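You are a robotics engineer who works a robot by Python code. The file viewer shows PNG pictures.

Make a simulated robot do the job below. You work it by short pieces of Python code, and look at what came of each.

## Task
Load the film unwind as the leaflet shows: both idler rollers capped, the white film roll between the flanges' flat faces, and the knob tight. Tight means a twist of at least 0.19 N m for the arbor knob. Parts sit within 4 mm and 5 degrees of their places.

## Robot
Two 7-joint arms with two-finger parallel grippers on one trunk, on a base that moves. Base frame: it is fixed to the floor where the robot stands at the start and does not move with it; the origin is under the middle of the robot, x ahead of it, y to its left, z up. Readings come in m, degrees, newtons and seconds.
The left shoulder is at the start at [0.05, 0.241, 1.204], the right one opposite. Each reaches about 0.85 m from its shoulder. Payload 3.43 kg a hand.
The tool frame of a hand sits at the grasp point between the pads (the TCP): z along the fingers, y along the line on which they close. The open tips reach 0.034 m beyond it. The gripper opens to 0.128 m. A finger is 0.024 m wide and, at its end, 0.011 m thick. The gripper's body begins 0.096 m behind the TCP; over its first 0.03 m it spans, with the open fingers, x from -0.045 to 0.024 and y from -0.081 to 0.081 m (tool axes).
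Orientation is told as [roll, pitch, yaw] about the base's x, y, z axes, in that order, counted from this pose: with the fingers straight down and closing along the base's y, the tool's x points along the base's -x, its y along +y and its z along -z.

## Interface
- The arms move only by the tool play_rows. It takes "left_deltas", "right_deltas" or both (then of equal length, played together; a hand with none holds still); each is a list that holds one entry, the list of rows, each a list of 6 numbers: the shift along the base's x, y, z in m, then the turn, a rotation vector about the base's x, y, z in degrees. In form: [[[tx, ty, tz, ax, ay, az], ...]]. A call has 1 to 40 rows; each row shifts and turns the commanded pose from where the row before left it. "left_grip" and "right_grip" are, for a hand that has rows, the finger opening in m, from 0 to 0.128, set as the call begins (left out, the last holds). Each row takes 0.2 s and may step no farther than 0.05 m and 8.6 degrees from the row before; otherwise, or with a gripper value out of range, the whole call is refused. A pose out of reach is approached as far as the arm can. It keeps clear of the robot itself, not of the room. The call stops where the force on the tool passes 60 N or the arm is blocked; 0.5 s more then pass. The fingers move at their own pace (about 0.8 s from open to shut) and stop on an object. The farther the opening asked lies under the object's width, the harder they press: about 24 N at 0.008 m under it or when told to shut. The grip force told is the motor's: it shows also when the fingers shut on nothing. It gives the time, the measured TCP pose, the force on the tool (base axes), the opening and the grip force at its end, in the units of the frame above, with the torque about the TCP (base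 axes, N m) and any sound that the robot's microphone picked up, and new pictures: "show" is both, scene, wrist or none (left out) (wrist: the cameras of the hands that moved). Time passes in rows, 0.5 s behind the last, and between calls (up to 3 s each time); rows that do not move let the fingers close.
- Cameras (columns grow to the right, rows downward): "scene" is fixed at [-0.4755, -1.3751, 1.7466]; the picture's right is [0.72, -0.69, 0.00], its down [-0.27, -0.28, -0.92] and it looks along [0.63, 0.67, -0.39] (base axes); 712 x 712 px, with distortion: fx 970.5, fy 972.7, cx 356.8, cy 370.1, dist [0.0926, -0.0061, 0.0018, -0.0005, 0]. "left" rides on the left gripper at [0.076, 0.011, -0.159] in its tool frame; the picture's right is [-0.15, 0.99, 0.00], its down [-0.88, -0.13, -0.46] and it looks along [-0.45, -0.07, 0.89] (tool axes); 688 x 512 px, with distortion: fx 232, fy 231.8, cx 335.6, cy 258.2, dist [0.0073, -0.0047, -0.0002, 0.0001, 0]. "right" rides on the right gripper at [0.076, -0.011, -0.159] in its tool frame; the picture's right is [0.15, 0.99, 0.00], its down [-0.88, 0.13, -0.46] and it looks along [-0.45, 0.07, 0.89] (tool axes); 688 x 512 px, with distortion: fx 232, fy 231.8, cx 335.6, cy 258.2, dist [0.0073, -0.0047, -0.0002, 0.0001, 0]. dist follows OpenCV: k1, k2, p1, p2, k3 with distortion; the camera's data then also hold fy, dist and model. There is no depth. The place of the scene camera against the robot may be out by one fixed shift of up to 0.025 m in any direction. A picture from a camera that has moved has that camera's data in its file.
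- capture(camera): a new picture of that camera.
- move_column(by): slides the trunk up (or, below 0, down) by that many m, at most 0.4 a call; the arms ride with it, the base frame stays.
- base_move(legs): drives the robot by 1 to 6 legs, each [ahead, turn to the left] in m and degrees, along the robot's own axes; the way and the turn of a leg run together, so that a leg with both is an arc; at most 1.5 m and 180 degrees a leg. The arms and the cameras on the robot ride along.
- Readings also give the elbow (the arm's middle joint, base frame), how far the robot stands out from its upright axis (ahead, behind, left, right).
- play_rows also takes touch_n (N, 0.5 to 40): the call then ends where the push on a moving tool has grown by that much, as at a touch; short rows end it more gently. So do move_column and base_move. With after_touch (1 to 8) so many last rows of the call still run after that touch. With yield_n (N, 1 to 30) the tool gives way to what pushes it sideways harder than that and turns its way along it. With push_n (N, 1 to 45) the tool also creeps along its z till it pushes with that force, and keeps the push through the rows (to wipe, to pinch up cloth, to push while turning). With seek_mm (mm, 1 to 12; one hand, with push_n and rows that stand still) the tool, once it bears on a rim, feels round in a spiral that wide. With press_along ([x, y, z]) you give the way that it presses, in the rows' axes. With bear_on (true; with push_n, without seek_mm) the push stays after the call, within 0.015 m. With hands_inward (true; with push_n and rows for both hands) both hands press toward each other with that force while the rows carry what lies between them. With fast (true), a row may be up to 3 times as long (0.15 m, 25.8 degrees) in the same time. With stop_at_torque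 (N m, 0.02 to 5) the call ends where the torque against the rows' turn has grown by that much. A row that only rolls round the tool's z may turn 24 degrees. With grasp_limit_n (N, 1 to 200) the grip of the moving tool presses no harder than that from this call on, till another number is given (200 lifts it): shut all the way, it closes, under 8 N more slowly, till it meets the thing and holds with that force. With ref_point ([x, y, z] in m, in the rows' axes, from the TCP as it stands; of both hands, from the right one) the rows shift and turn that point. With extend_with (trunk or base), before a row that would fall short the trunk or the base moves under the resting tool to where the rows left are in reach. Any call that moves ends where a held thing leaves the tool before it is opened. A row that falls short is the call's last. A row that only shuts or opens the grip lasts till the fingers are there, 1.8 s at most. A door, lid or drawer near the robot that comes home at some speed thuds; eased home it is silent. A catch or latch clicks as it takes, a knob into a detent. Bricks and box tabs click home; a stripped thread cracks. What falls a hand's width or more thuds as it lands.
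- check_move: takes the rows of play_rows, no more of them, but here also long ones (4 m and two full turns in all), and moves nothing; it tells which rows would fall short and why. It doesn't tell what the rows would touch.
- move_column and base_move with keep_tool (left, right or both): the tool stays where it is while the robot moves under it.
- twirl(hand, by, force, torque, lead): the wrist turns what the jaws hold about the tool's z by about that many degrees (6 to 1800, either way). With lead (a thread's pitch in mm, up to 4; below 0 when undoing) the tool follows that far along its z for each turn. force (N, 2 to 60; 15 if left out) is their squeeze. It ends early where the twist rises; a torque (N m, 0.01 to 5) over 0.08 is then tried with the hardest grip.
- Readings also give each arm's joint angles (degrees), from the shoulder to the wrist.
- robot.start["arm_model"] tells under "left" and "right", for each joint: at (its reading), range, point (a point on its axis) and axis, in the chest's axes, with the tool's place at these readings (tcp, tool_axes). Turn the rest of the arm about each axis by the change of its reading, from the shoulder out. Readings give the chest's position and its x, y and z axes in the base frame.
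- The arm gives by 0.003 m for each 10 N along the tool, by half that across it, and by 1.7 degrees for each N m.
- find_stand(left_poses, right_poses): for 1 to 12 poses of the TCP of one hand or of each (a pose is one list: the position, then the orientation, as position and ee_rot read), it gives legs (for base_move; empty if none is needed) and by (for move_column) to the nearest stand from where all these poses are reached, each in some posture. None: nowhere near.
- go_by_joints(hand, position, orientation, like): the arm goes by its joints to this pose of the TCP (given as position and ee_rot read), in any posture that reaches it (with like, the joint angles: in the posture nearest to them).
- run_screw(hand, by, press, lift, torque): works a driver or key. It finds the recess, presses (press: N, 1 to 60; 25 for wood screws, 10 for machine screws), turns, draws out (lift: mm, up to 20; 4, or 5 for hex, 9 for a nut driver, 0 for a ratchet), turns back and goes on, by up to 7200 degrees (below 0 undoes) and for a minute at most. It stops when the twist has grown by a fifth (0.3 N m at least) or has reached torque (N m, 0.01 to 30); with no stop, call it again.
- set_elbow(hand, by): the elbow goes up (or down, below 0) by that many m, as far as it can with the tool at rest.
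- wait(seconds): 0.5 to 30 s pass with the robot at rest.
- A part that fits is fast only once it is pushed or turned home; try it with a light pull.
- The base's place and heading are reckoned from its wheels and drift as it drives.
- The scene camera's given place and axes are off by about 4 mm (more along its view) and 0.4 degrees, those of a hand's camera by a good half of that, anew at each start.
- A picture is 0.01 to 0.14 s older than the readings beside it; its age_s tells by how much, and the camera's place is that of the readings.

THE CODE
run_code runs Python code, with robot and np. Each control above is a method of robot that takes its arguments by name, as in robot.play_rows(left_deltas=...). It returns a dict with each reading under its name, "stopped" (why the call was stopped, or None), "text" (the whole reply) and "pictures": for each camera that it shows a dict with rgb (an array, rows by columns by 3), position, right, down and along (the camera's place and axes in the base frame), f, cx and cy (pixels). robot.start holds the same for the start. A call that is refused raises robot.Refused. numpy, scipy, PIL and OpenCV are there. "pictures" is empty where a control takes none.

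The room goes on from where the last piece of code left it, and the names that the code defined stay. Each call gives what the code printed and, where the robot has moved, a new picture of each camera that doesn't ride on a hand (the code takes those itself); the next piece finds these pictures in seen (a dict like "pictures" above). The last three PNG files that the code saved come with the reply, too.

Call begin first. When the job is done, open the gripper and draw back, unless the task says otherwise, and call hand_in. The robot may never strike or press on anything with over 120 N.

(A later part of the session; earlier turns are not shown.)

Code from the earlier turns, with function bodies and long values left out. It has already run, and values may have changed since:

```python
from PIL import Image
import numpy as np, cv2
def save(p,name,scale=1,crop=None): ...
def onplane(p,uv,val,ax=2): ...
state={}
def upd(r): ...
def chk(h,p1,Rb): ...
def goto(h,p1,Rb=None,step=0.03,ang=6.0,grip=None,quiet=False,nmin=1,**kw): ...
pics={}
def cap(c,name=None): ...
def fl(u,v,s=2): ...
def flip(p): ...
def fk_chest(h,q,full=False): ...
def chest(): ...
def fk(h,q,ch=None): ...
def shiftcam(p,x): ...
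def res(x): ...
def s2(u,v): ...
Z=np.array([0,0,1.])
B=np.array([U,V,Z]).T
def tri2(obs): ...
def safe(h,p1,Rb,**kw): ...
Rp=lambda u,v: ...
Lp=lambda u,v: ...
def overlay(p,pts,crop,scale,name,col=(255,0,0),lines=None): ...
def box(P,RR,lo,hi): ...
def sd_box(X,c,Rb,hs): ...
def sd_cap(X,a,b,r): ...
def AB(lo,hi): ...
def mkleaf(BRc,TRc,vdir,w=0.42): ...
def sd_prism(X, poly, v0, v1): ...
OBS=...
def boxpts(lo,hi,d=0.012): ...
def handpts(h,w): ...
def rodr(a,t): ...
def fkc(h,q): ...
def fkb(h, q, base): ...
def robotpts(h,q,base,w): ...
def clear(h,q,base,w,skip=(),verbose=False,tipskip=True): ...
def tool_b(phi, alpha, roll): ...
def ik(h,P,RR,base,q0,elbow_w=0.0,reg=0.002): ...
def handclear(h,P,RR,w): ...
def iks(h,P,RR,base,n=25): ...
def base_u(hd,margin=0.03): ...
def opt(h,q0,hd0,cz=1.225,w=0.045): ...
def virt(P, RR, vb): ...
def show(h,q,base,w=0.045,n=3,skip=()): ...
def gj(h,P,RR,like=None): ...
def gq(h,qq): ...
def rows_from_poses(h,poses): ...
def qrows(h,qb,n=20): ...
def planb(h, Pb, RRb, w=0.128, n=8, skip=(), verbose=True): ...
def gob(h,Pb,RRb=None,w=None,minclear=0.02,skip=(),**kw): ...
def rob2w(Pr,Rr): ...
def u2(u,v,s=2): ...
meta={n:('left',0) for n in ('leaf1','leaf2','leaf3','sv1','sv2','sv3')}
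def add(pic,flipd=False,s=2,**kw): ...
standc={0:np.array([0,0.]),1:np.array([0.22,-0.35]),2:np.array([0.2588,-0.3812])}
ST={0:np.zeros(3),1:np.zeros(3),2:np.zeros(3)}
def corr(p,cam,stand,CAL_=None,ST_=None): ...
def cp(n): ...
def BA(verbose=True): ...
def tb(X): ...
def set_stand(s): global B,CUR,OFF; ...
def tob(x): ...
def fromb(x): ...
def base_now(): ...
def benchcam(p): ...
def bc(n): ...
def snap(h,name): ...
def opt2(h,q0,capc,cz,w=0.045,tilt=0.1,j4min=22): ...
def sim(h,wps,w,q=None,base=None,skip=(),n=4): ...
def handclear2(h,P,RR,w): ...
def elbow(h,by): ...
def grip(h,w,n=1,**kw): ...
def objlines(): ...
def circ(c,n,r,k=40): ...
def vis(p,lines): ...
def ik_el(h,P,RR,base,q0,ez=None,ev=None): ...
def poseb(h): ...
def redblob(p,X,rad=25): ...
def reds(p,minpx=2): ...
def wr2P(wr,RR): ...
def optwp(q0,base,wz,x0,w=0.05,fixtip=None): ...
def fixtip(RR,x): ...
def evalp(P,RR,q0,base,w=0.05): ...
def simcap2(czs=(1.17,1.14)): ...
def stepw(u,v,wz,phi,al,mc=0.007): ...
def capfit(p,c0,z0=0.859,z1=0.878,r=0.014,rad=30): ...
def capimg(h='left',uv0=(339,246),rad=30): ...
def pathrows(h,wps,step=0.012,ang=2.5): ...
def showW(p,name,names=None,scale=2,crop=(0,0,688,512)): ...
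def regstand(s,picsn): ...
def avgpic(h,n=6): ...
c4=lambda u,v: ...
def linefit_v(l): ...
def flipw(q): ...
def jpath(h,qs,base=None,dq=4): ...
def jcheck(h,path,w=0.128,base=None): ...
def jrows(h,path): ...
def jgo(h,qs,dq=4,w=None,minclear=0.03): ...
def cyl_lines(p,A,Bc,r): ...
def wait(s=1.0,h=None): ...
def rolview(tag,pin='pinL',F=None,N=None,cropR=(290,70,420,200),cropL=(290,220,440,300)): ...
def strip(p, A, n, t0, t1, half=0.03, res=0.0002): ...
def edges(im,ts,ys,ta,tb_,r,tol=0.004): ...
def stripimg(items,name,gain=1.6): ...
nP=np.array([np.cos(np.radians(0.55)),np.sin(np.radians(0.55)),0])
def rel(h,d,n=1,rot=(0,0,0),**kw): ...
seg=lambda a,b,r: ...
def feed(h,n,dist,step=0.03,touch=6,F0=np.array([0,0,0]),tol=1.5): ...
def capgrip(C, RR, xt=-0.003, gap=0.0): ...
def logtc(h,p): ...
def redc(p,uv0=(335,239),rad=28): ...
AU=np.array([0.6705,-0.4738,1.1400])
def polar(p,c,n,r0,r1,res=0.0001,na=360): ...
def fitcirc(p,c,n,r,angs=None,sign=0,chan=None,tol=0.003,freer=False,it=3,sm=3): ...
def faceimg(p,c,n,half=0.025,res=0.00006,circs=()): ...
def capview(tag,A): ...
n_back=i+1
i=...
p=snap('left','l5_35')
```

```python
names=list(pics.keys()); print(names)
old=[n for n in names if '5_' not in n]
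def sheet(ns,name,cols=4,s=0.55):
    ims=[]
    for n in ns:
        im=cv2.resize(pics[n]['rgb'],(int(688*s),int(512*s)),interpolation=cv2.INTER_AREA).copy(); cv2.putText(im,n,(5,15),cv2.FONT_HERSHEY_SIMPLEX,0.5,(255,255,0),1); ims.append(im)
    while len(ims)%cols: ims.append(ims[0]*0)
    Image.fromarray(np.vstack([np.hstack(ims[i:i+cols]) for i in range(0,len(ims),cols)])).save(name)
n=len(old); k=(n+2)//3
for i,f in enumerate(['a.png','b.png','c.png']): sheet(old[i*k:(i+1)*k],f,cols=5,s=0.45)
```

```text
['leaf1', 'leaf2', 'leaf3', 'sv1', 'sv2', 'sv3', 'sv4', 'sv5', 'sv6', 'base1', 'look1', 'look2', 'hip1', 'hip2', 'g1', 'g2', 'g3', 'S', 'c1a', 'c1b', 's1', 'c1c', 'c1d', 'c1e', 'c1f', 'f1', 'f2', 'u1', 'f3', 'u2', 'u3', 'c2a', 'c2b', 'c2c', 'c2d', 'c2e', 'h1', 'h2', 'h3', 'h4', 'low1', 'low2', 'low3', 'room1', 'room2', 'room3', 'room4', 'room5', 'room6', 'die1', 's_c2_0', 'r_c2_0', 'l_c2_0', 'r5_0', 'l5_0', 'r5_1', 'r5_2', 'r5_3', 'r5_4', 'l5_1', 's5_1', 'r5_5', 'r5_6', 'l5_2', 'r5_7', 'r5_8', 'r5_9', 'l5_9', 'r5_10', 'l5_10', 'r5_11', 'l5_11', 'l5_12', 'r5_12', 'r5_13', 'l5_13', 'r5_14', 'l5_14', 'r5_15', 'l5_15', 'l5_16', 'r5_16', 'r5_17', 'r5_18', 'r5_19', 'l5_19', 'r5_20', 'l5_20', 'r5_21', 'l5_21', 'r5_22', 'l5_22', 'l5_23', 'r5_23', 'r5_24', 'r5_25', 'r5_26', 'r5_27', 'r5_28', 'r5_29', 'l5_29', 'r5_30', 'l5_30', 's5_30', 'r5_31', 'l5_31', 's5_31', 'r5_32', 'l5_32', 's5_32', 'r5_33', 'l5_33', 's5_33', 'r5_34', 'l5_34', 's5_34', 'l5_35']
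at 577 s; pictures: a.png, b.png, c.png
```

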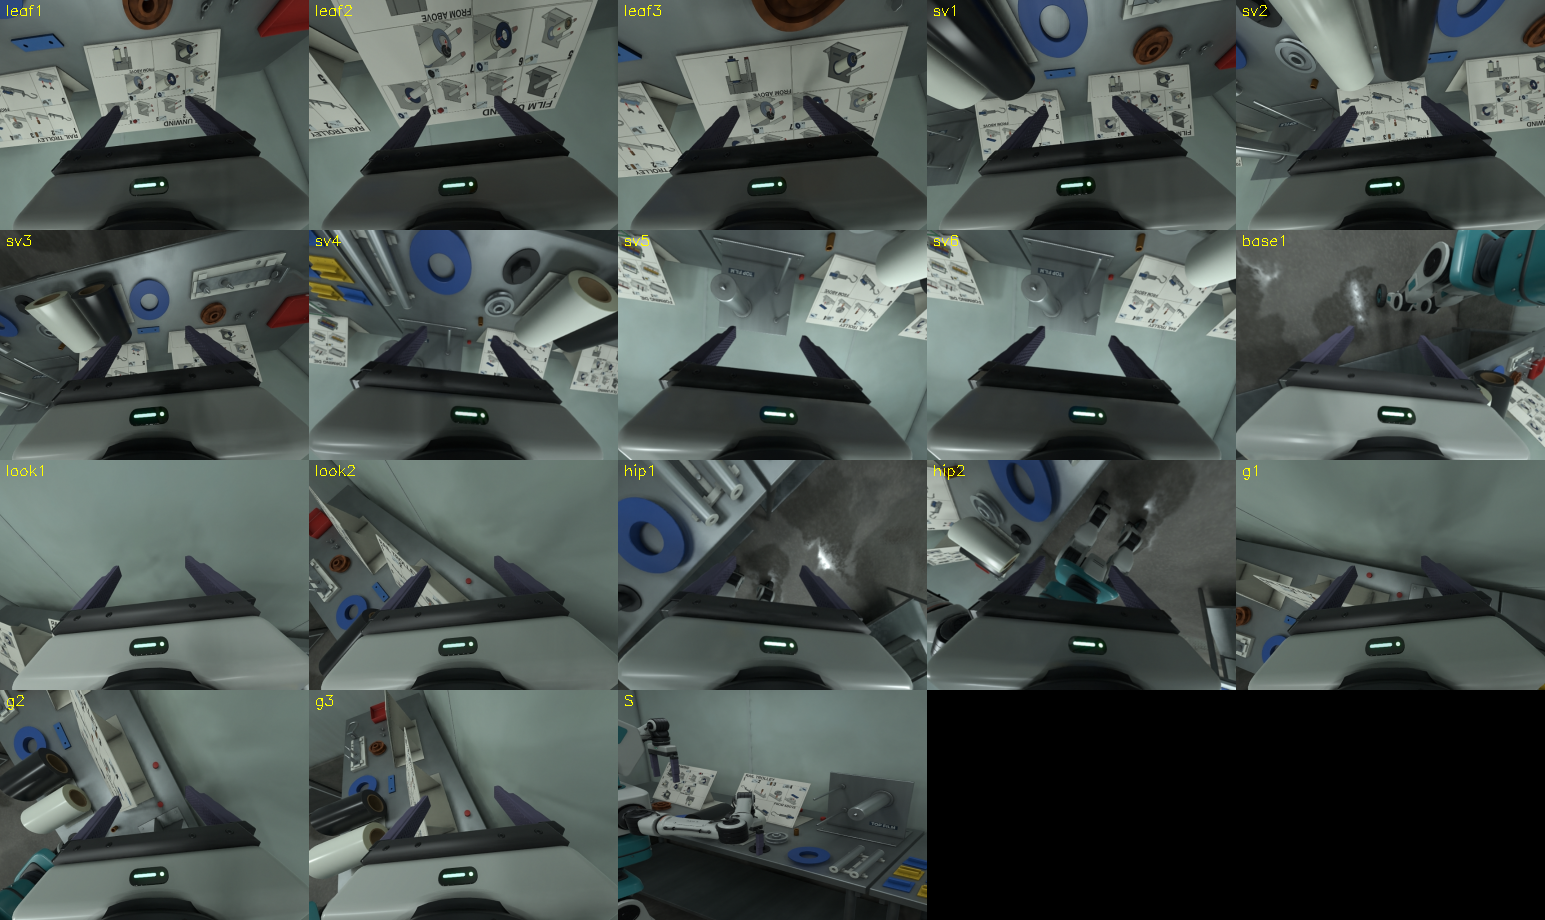

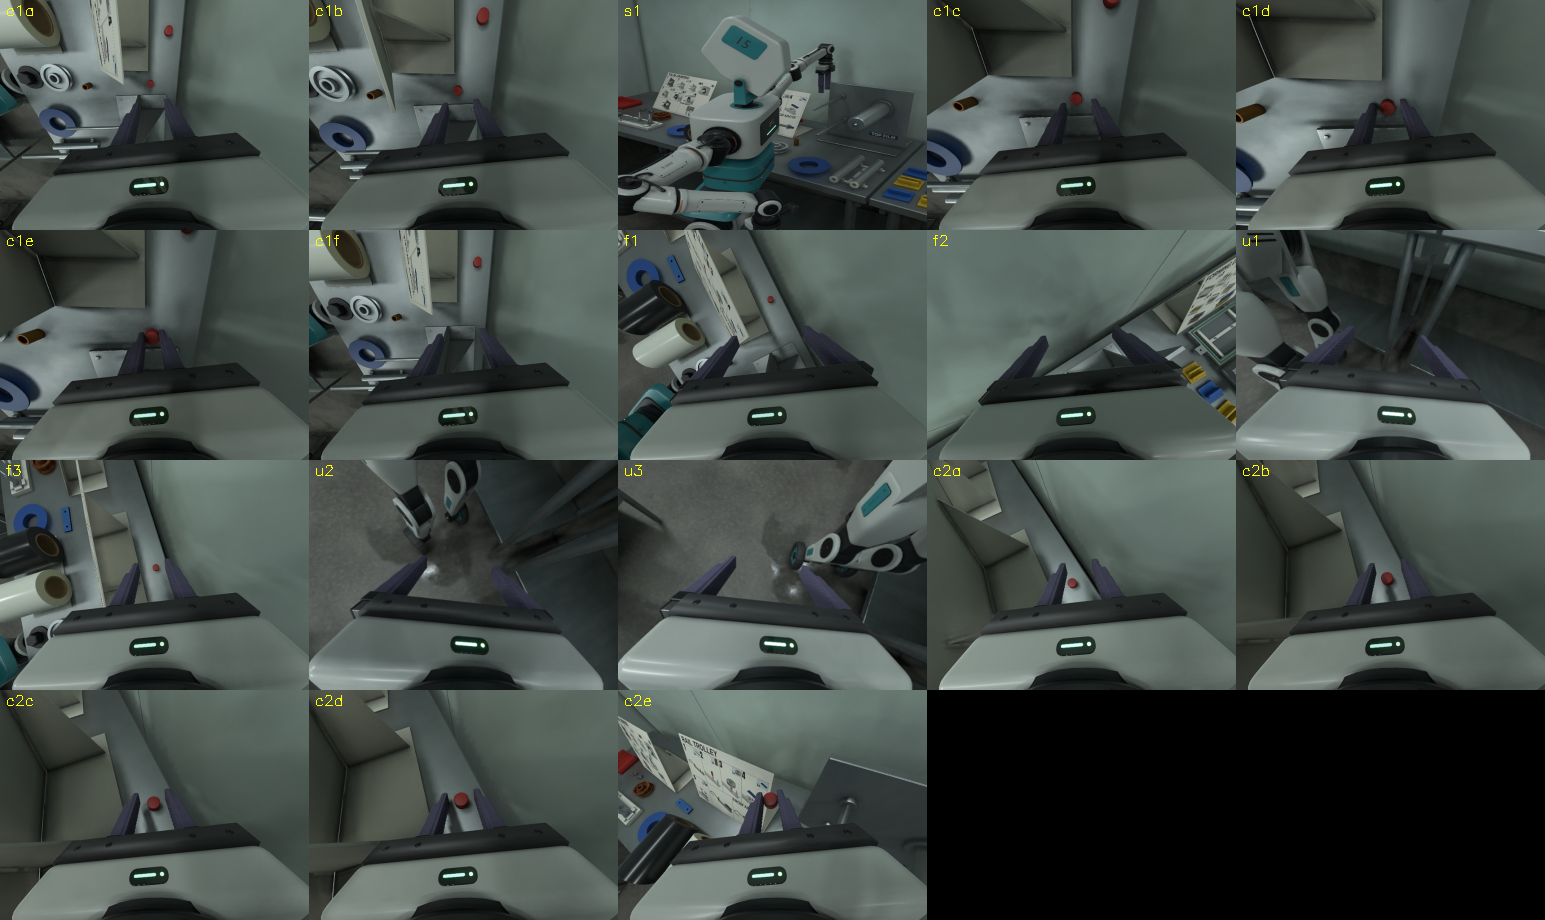

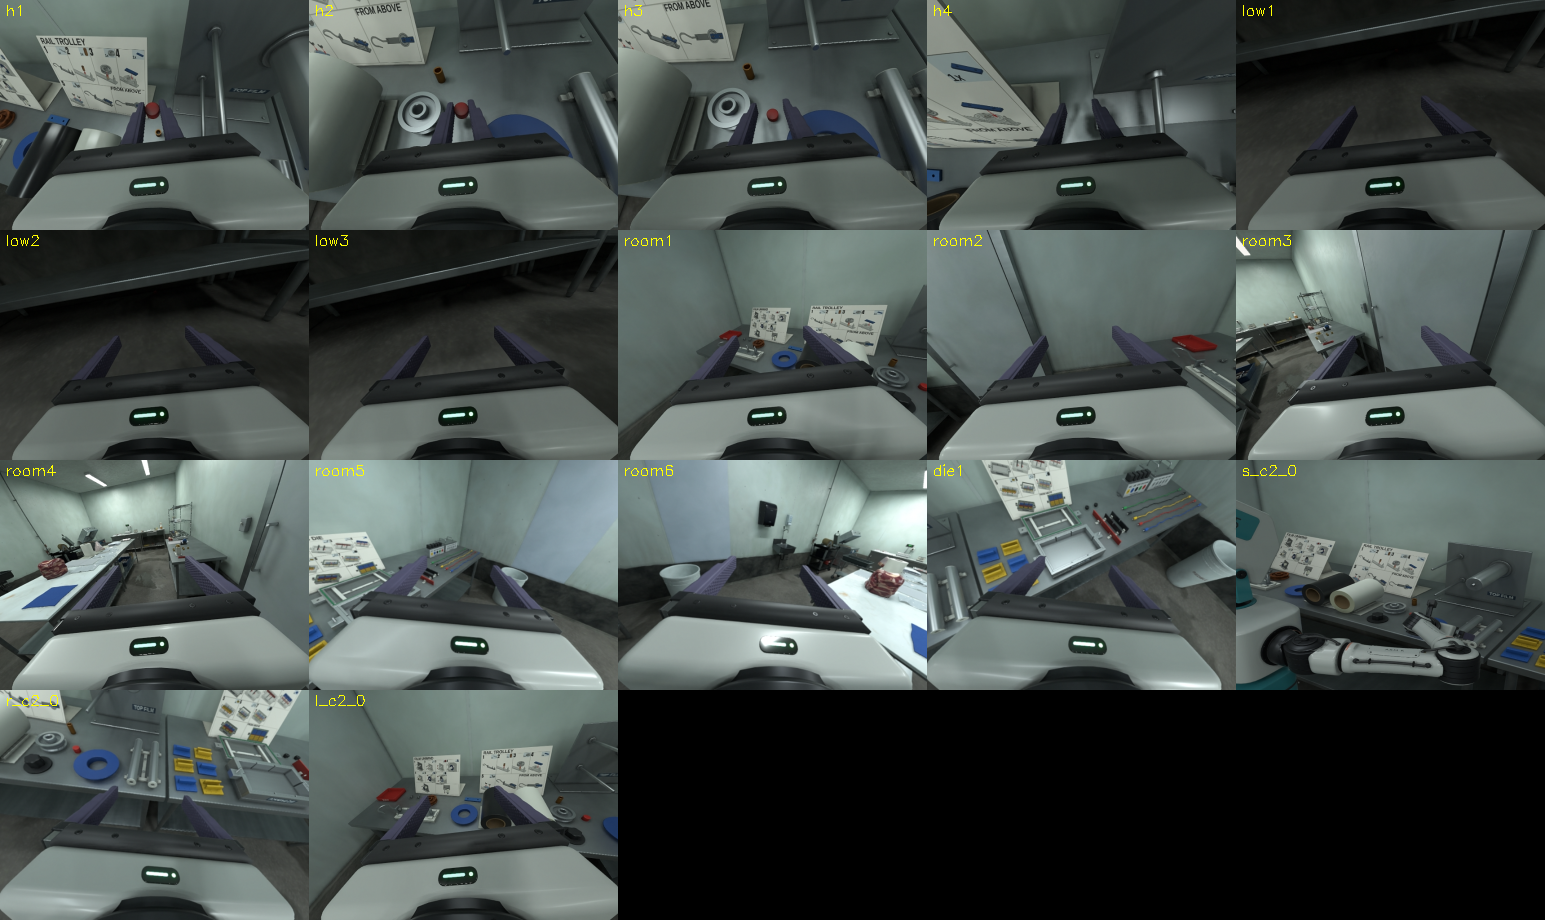

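```python
save(pics['room4'],'a.png',3,(0,0,480,340))
save(pics['room6'],'b.png',3,(200,20,688,340))
save(pics['room3'],'c.png',4,(0,60,330,360))
```

```text
at 577 s; pictures: a.png, b.png, c.png
```

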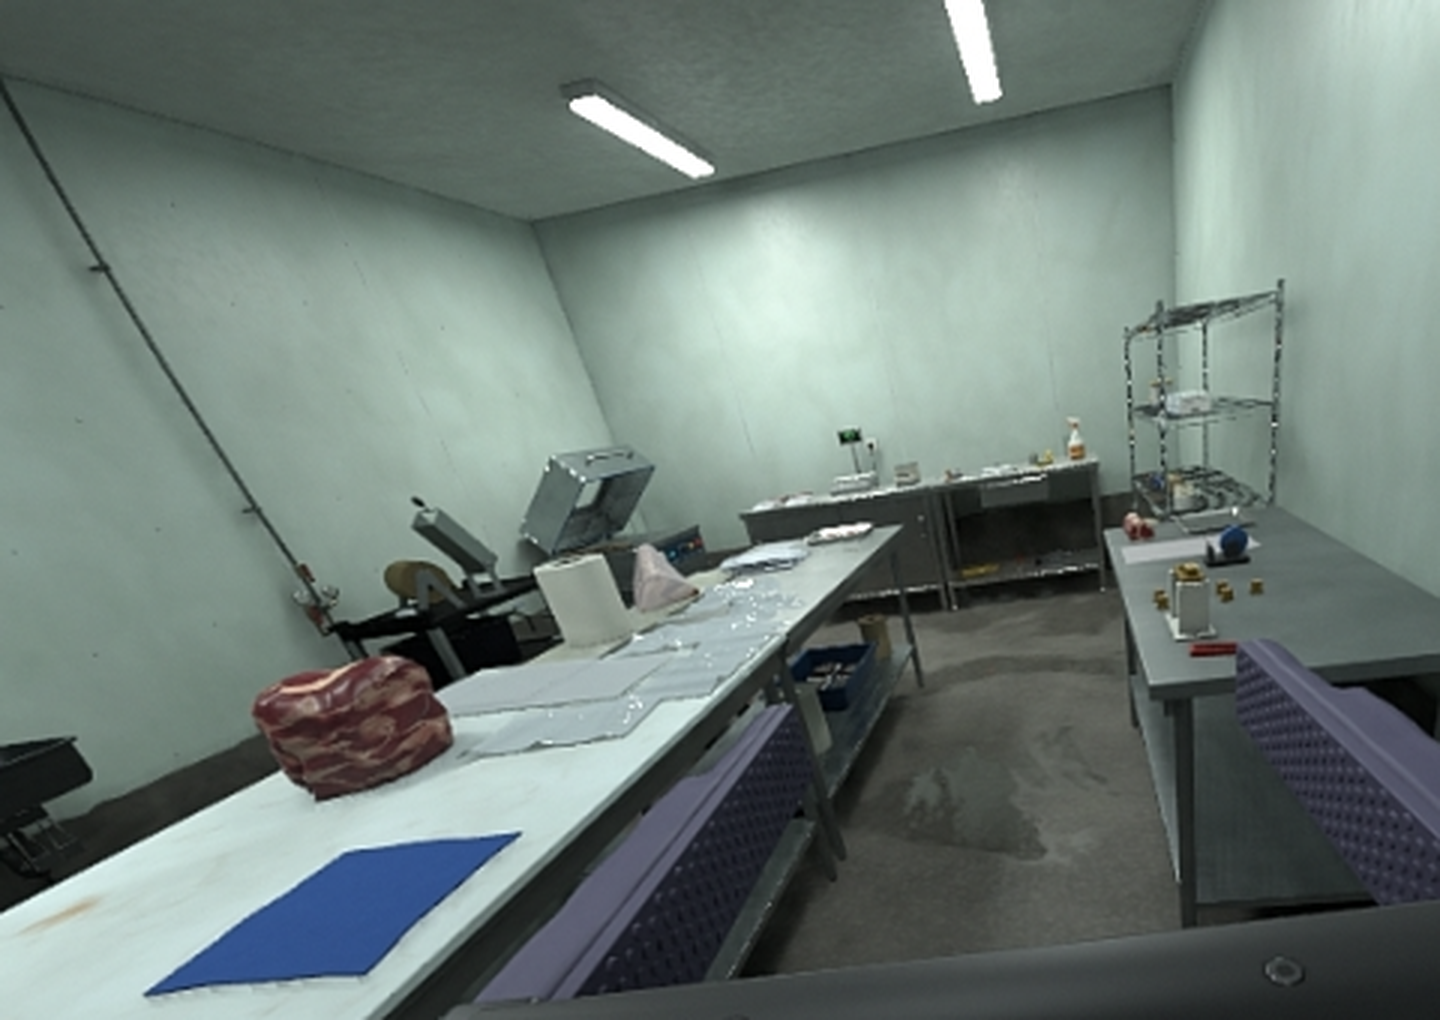

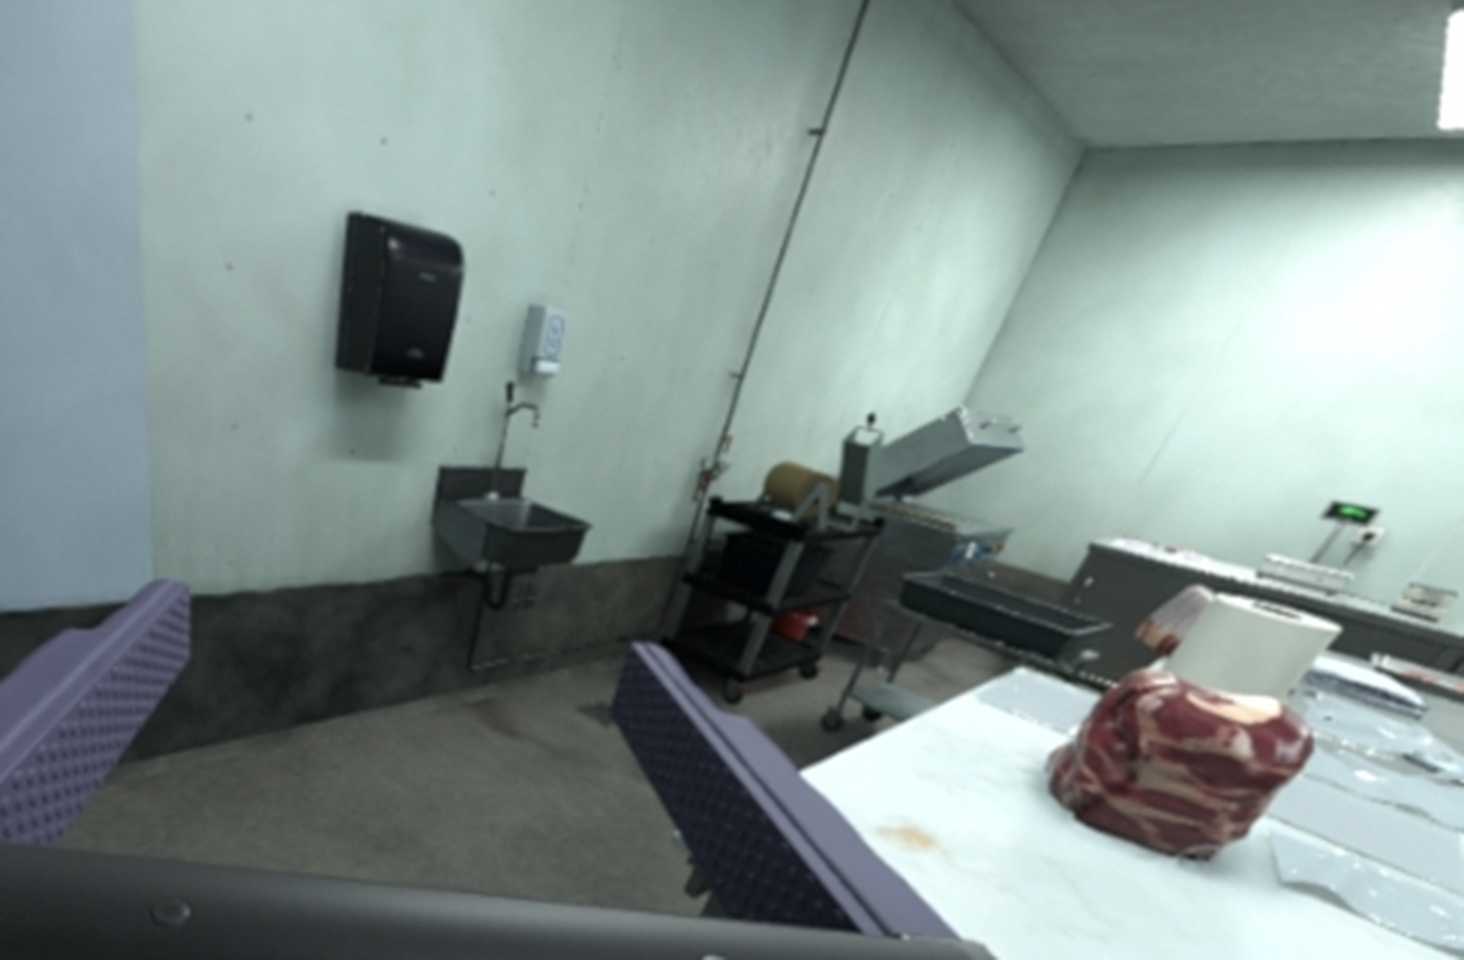

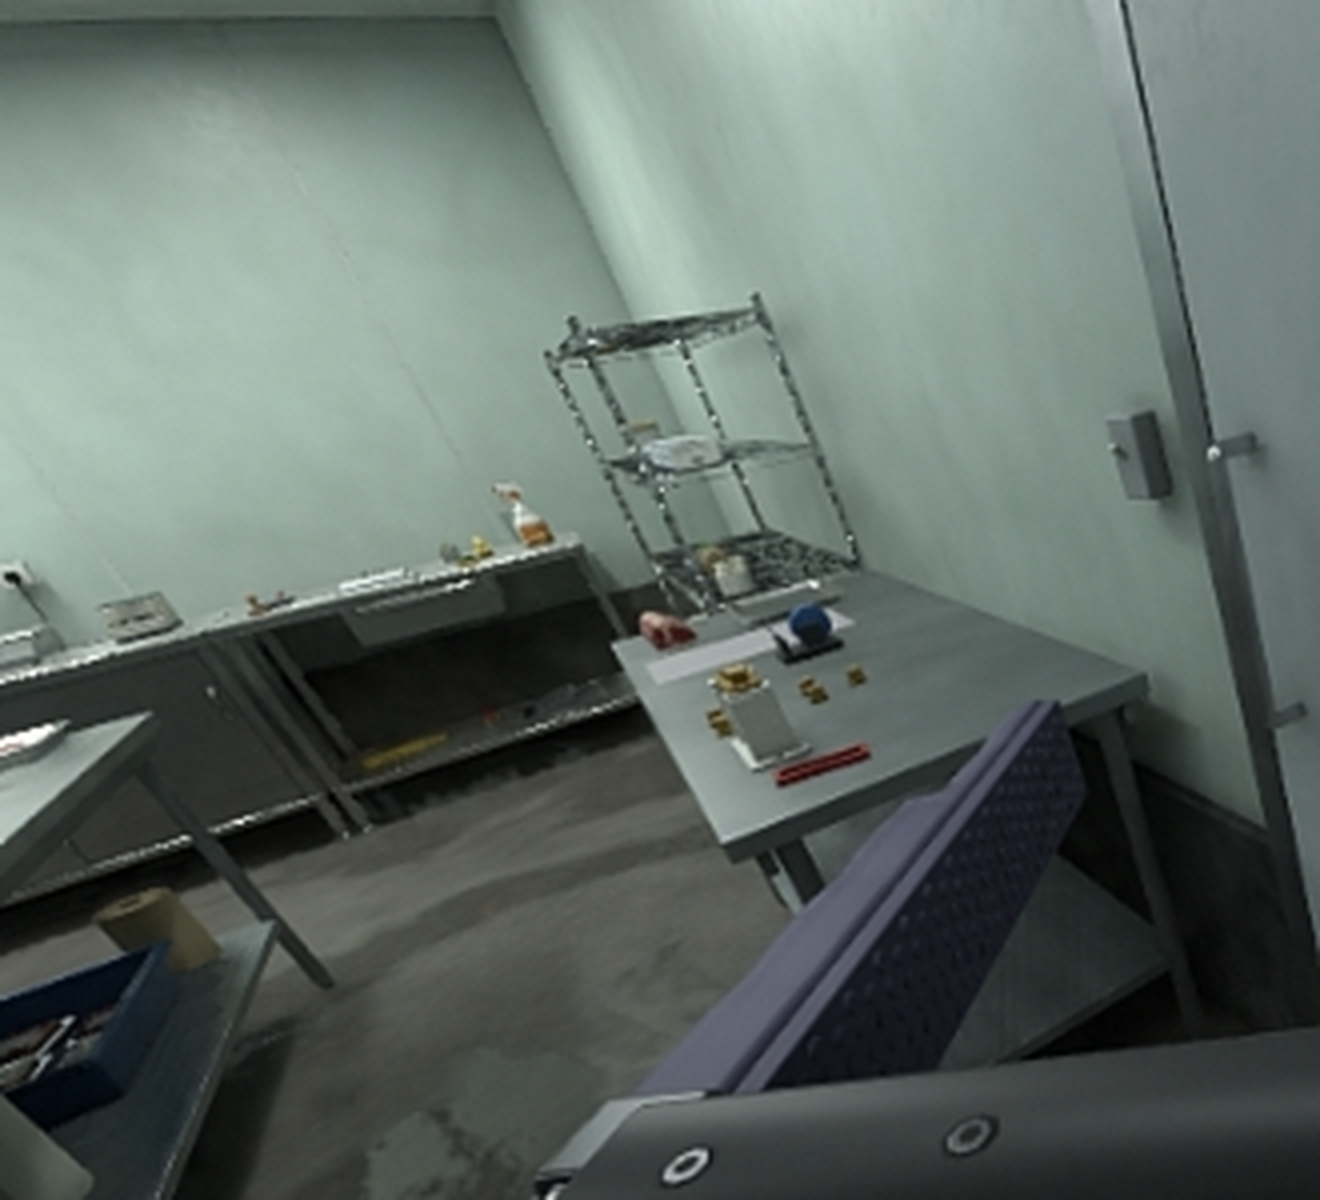

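```python
print({k:meta.get(k) for k in ['room3','room4','room5','room6','low1','low2','low3','die1','sv3']})
p=bc('room4'); print(p['position'])
for n,uv,z in [('side leg near',(1188,922),0),('side leg far',(1135,727),0),('side top near corner',(1150,684),0.86),('side top far corner',(1104,528),0.86),('cut leg mid',(835,880),0),('cut leg far',(921,688),0),('cut top far',(902,526),0.9),('cut top mid',(787,634),0.9),('far leg L',(952,610),0),('far leg R',(1103,590),0),('yellow a',(960,574),0.26),('yellow b',(1000,568),0.26)]:
    print(n,onplane(p,u2(*uv,3),z))
def enh(n,crop,s,f,g=6):
    im=pics[n]['rgb'][crop[1]:crop[3],crop[0]:crop[2]].astype(float); im=np.clip((im*g/255)**0.8*255,0,255).astype(np.uint8); save(im,f,s)
enh('low2',(150,20,600,260),3,'a.png'); enh('low3',(150,20,600,260),3,'b.png')
save(pics['die1'],'c.png',3,(200,0,688,300))
```

```text
{'room3': ('left', 4), 'room4': ('left', 4), 'room5': ('right', 4), 'room6': ('right', 4), 'low1': ('left', 4), 'low2': ('left', 4), 'low3': ('left', 4), 'die1': ('right', 4), 'sv3': ('left', 0)}
[-0.5799  0.2707  1.4039]
side leg near [-2.1616  0.4682  0.    ]
side leg far [-3.4849  0.4198  0.    ]
side top near corner [-1.8947  0.3726  0.86  ]
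side top far corner [-3.6145  0.3499  0.86  ]
cut leg mid [-2.4795 -0.7032  0.    ]
cut leg far [-4.2634 -0.7365  0.    ]
cut top far [-4.1666 -0.6274  0.9   ]
cut top mid [-2.4357 -0.585   0.9   ]
far leg L [-5.8685 -0.7992  0.    ]
far leg R [-5.9136  0.3684  0.    ]
yellow a [-5.8873 -0.6915  0.26  ]
yellow b [-5.9161 -0.386   0.26  ]
at 577 s; pictures: a.png, b.png, c.png
```

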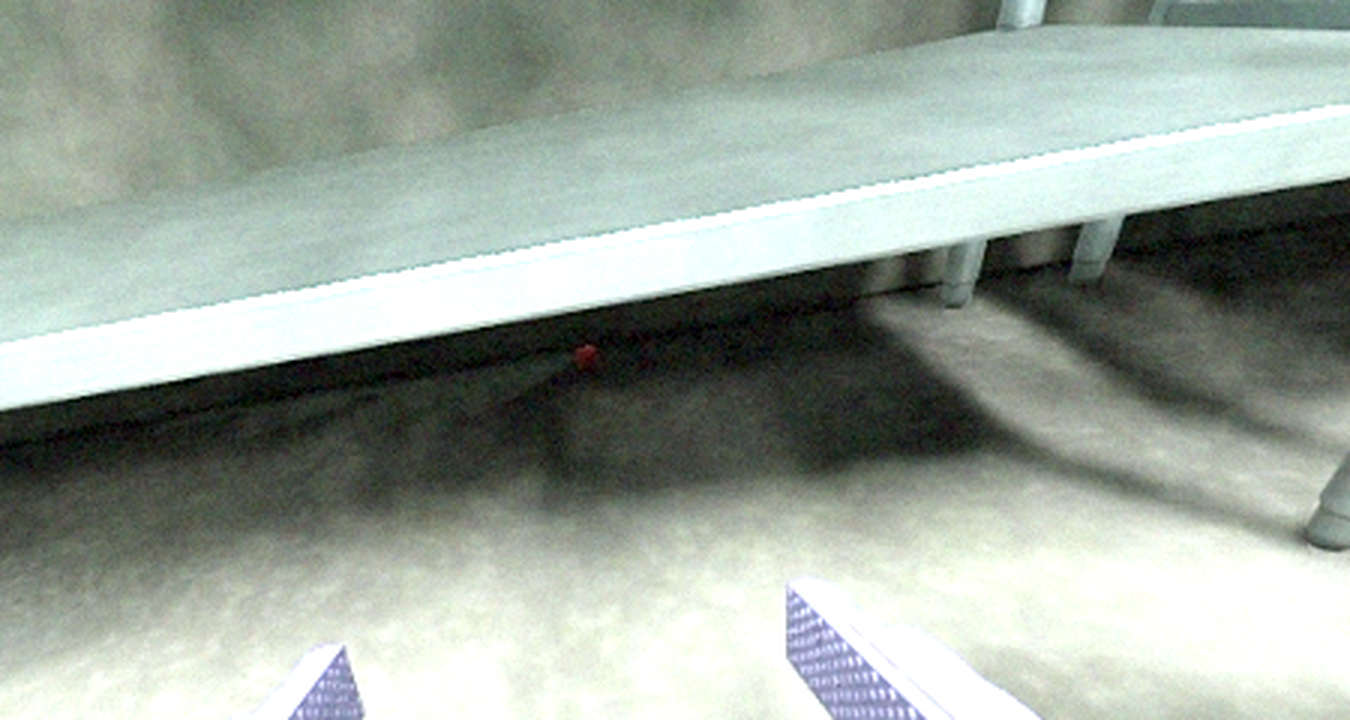

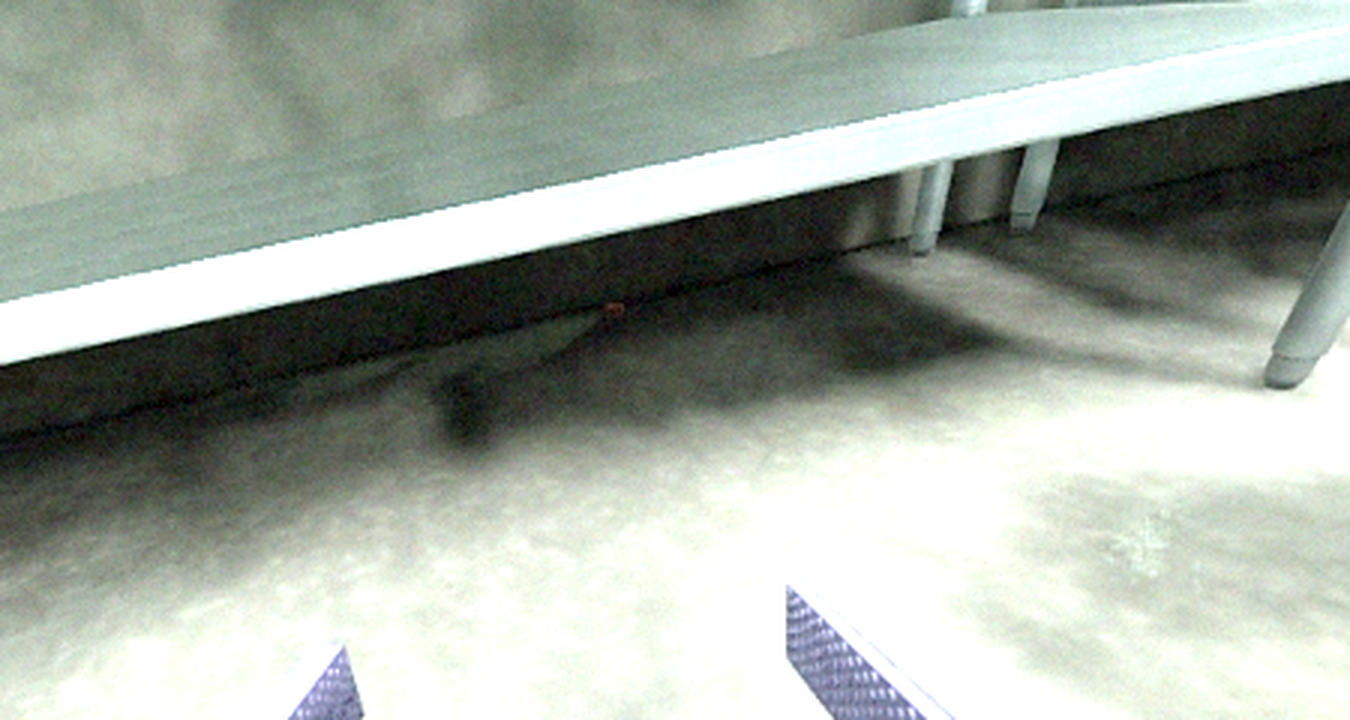

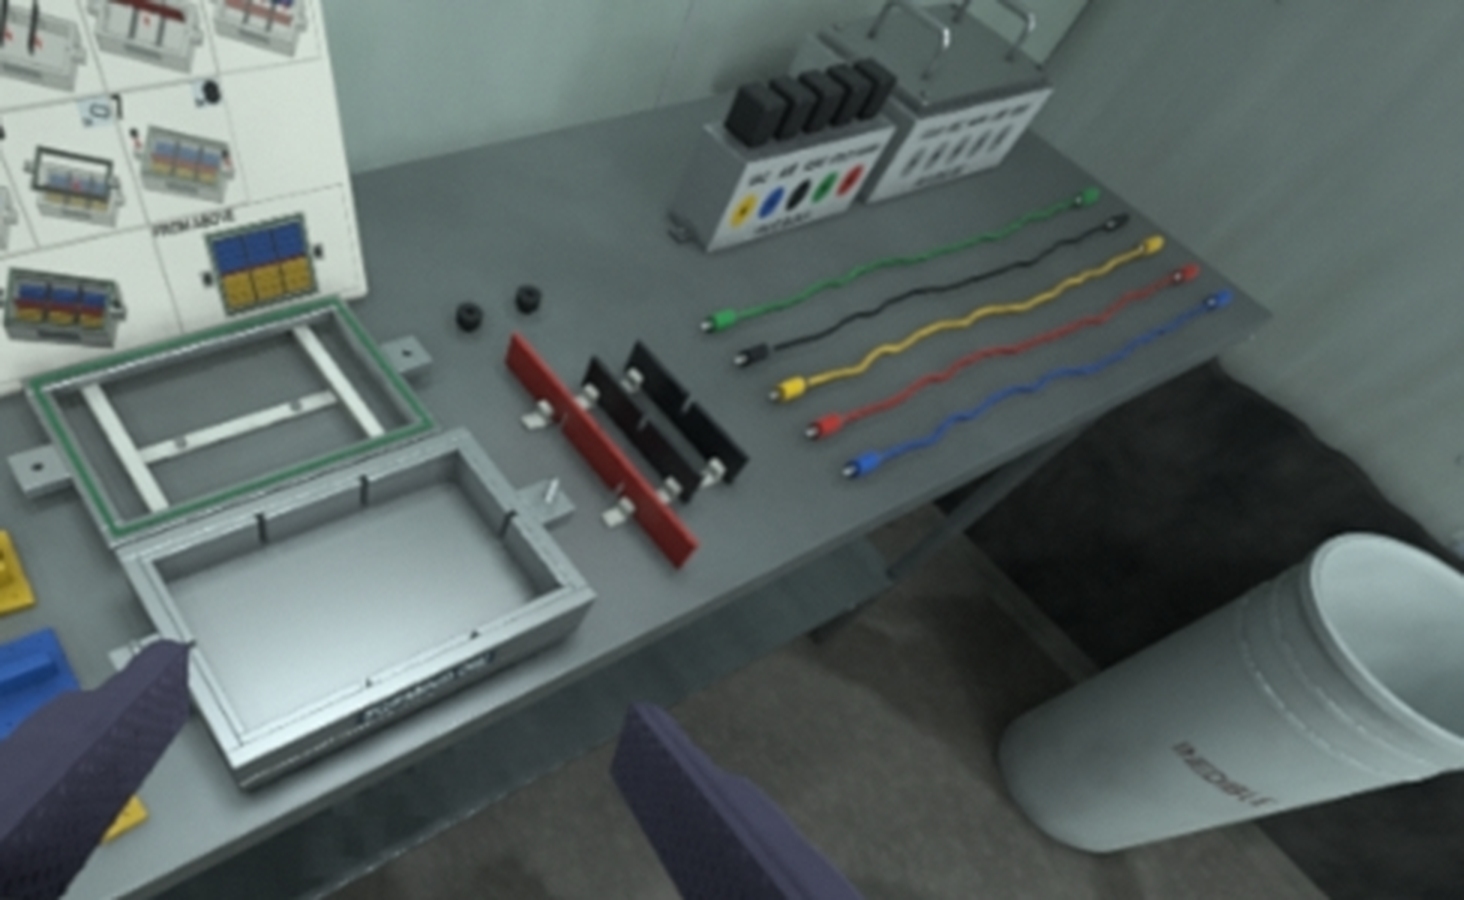

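```python
p=bc('die1')
f=lambda x,y,z=0.868:onplane(p,(200+u2(x,y,3)[0],u2(x,y,3)[1]),z)
for n,a,b in [('blue',(848,470),(1235,297)),('red',(810,433),(1202,270)),('green',(703,328),(1103,194))]: print(n,f(*a),f(*b),np.linalg.norm(f(*a)-f(*b)))
print('reddiv',f(515,333,0.91),f(697,546,0.91),'frame lugs',f(15,470,0.885),f(428,350,0.885),'bucket',f(1085,790,0.0),'corner',f(1272,315,0.86))
print(poseb('left')[0],poseb('right')[0],state['left_joint angles'],state['right_joint angles'])
base=base_now()
qL,e=ik_el('left',np.array([0.47,-0.22,1.30]),tool_b(-10,80,0),base,np.array([95,70,-100,120,10,30,-100.]),ez=1.2); print(np.round(qL),e)
qR,e=ik_el('right',np.array([0.47,-0.68,1.28]),tool_b(10,80,0),base,np.array([85,70,-90,120,0,-40,-90.]),ez=1.2); print(np.round(qR),e)
for h,q in(('left',qL),('right',qR)):
    path=jpath(h,[state[h+'_joint angles'],q]); print(jcheck(h,path)); print(np.array([fkb(h,x,base)[0] for x in path[::4]]))
```

```text
blue [ 0.4992 -1.8581  0.868 ] [ 0.5013 -2.6665  0.868 ] 0.8083977030182778
red [ 0.558  -1.8555  0.868 ] [ 0.561  -2.6695  0.868 ] 0.8140047211386499
green [ 0.7388 -1.8486  0.868 ] [ 0.7442 -2.6686  0.868 ] 0.820025562227635
reddiv [ 0.7673 -1.5869  0.91  ] [ 0.4714 -1.5896  0.91  ] frame lugs [ 0.8093 -1.096   0.885 ] [ 0.8066 -1.5113  0.885 ] bucket [-0.1199 -2.9746  0.    ] corner [ 0.4563 -2.7168  0.86  ]
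[ 0.6517 -0.2935  1.1221] [ 0.5558 -0.4722  1.1191] [91.2, 32.5, -119.1, 42.5, 28.4, 66.0, -108.8] [71.4, 15.9, -105.4, 96.5, -45.3, -93.3, -72.5]
[  75.   66.  -42.  138.   44.  -73. -122.] 1.7780757807654267e-07
[  73.   70.  -46.  140.   40.  -68. -119.] 1.2383762775839563e-07
(0.07, 'white', 'wrist', array([  89.,   36., -110.,   53.,   30.,   50., -110.]))
[[ 0.6577 -0.2966  1.1262]
 [ 0.6752 -0.3088  1.1427]
 [ 0.6827 -0.3152  1.1657]
 [ 0.679  -0.316   1.193 ]
 [ 0.6633 -0.3113  1.2221]
 [ 0.6358 -0.301   1.2498]
 [ 0.5977 -0.2852  1.2733]
 [ 0.551  -0.2637  1.29  ]
 [ 0.4981 -0.2361  1.2987]]
(0.035, 'arbor', 'tip', array([ 72.,  33., -86., 110., -18., -85., -87.]))
[[ 0.5663 -0.4913  1.1198]
 [ 0.5917 -0.5606  1.1278]
 [ 0.5934 -0.6149  1.1486]
 [ 0.575  -0.6527  1.1835]
 [ 0.5383 -0.6744  1.2275]
 [ 0.4853 -0.6808  1.2707]]
at 577 s; pictures: none, as the robot has not moved
```

```python
def drive(legs,new=True,**kw):
    global CUR
    r=robot.base_move(legs=legs,**kw); upd(r)
    n=max(ST)+1; standc[n]=np.array(state['robot x, y, heading'][:2])
    # carry the present correction over to the new pivot
    s=ST[CUR]; C=rodr(Z,s[2]); c0=np.r_[standc[CUR],0]; c1=np.r_[standc[n],0]; t=C@(c1-c0)+c0+[s[0],s[1],0]-c1
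    ST[n]=np.array([t[0],t[1],s[2]]); set_stand(n)
    print('stand',n,np.round(base_now(),4),r.get('stopped'),r.get('heard',''),state['stands out']); return r
r=drive([[-0.17,0]])
base=base_now(); du=base[0]+0.0327
qL,e=ik_el('left',np.array([0.52+du,-0.20,1.30]),tool_b(-5,80,0),base,np.array([95,70,-100,120,10,-30,-100.]),ez=1.22); print(np.round(qL),e)
qR,e=ik_el('right',np.array([0.52+du,-0.70,1.28]),tool_b(5,80,0),base,np.array([85,70,-90,120,0,-40,-90.]),ez=1.22); print(np.round(qR),e)
r=jgo('right',[qR],dq=5); r=jgo('left',[qL],dq=5); print(state['stands out'])
```

```text
stand 6 [-0.1986 -0.4457 -0.3995  1.2212] None  [0.766, 0.28, 0.462, 0.368]
[  85.   65.  -58.  130.   38.  -70. -119.] 9.971165564654977e-08
[  86.   67.  -63.  130.   35.  -65. -116.] 8.553746027809794e-08
jplan 17 (0.185, 'arbor', 'tip', array([ 77.,  37., -88., 111., -12., -82., -90.]))
   [ 101.   69.  -79.  130.   37.  -62. -112.] elb [-0.0265 -0.9708  1.2437] [('arbor', 0.308, 'tip'), ('pinU', 0.36, 'tip'), ('pinL', 0.424, 'tip')]
jplan 28 (0.074, 'white', 'box', array([  92.,   34., -117.,   46.,   29.,   61., -109.]))
   [  89.   66.  -63.  130.   38.  -68. -117.] elb [-0.0012  0.0686  1.2273] [('white', 0.282, 'tip'), ('black', 0.313, 'tip'), ('pinU', 0.371, 'tip')]
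[0.594, 0.28, 0.583, 0.586]
at 588 s; pictures: scene
```

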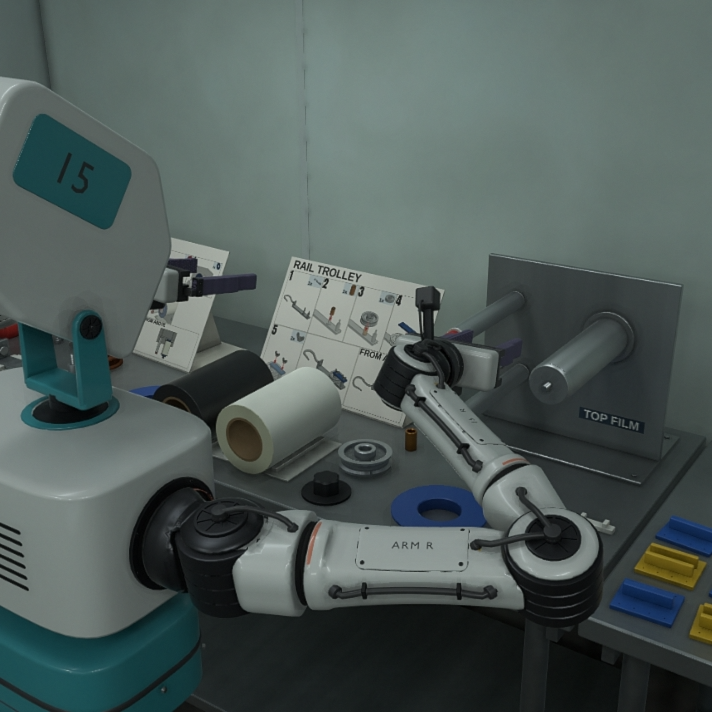

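```python
r=drive([[0,-83],[1.2,0],[0,-7]])
print(poseb('left')[0],poseb('right')[0])
OBS['table']
import inspect
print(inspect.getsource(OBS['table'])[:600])
```

```text
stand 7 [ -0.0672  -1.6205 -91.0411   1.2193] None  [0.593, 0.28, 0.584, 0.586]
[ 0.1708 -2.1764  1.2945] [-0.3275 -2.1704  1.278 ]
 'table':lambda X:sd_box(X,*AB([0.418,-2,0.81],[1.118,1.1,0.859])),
at 599 s; pictures: scene
```

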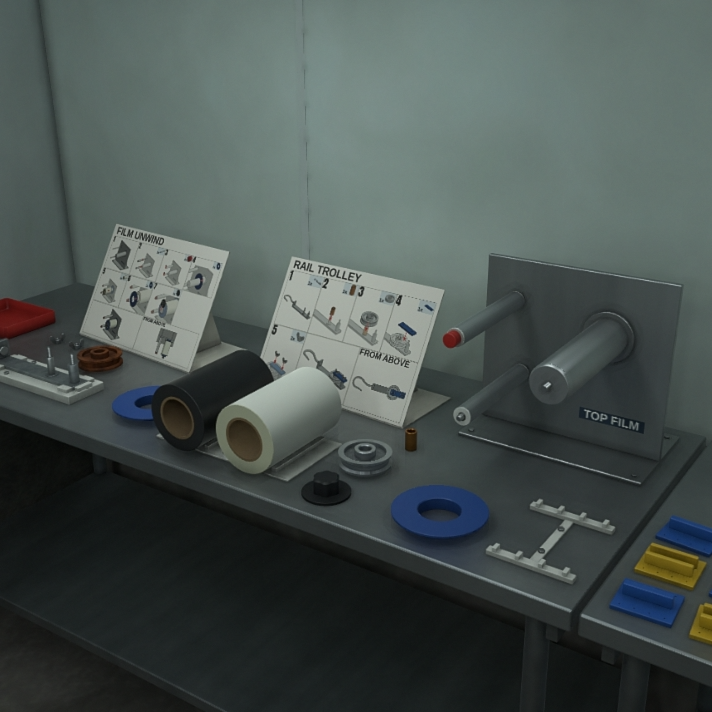

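```python
OBS['table']=lambda X:sd_box(X,*AB([0.418,-2.75,0.81],[1.118,1.1,0.859]))
ps=snap('scene','S7'); 
q=sim('left',[([0.35,-2.10,1.15],tool_b(-65,55,0)),([0.50,-2.02,0.99],tool_b(-50,40,0))],0.128)
r=gob('left',[0.35,-2.10,1.15],tool_b(-65,55,0),quiet=True)
r=gob('left',[0.50,-2.02,0.99],tool_b(-50,40,0),quiet=True)
p=snap('left','l7_0'); save(p,'a.png',2,(0,0,688,380))
p=snap('right','r7_0'); save(p,'b.png',2,(0,0,688,380))
```

```text
[ 0.35 -2.1   1.15] (0.297, 'table', 'elbow') e 0.0   [  83.   86.  -67.  134.   48.  -85. -108.] elb [ 0.4802 -1.7211  1.222 ] [('table', 0.297, 'elbow'), ('wall', 0.627, 'elbow'), ('arbor', 0.985, 'elbow')]
[ 0.5  -2.02  0.99] (0.183, 'table', 'box') e 0.0   [  71.  105.  -85.  123.   48.  -60. -106.] elb [ 0.4783 -1.6214  1.241 ] [('table', 0.183, 'box'), ('wall', 0.583, 'tip'), ('arbor', 0.888, 'elbow')]
plan: worst (0.296, 'table', 'elbow', 1.0) err 0.0 0.0   [  83.   86.  -67.  134.   48.  -85. -108.] elb [ 0.4802 -1.7211  1.2219] [('table', 0.296, 'elbow'), ('wall', 0.627, 'elbow'), ('arbor', 0.985, 'elbow')]
   [  80.   86.  -65.  134.   48.  -85. -108.] elb [ 0.4799 -1.7206  1.2211] [('table', 0.296, 'elbow'), ('wall', 0.628, 'elbow'), ('arbor', 0.985, 'elbow')]
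plan: worst (0.183, 'table', 'box', 1.0) err 0.0 0.0   [  68.  105.  -82.  123.   48.  -59. -105.] elb [ 0.4777 -1.6223  1.2451] [('table', 0.183, 'box'), ('wall', 0.583, 'tip'), ('arbor', 0.89, 'elbow')]
   [  66.  106.  -81.  122.   48.  -58. -106.] elb [ 0.4784 -1.6209  1.2474] [('table', 0.182, 'box'), ('wall', 0.579, 'tip'), ('arbor', 0.888, 'elbow')]
at 603 s; pictures: scene, a.png, b.png
```

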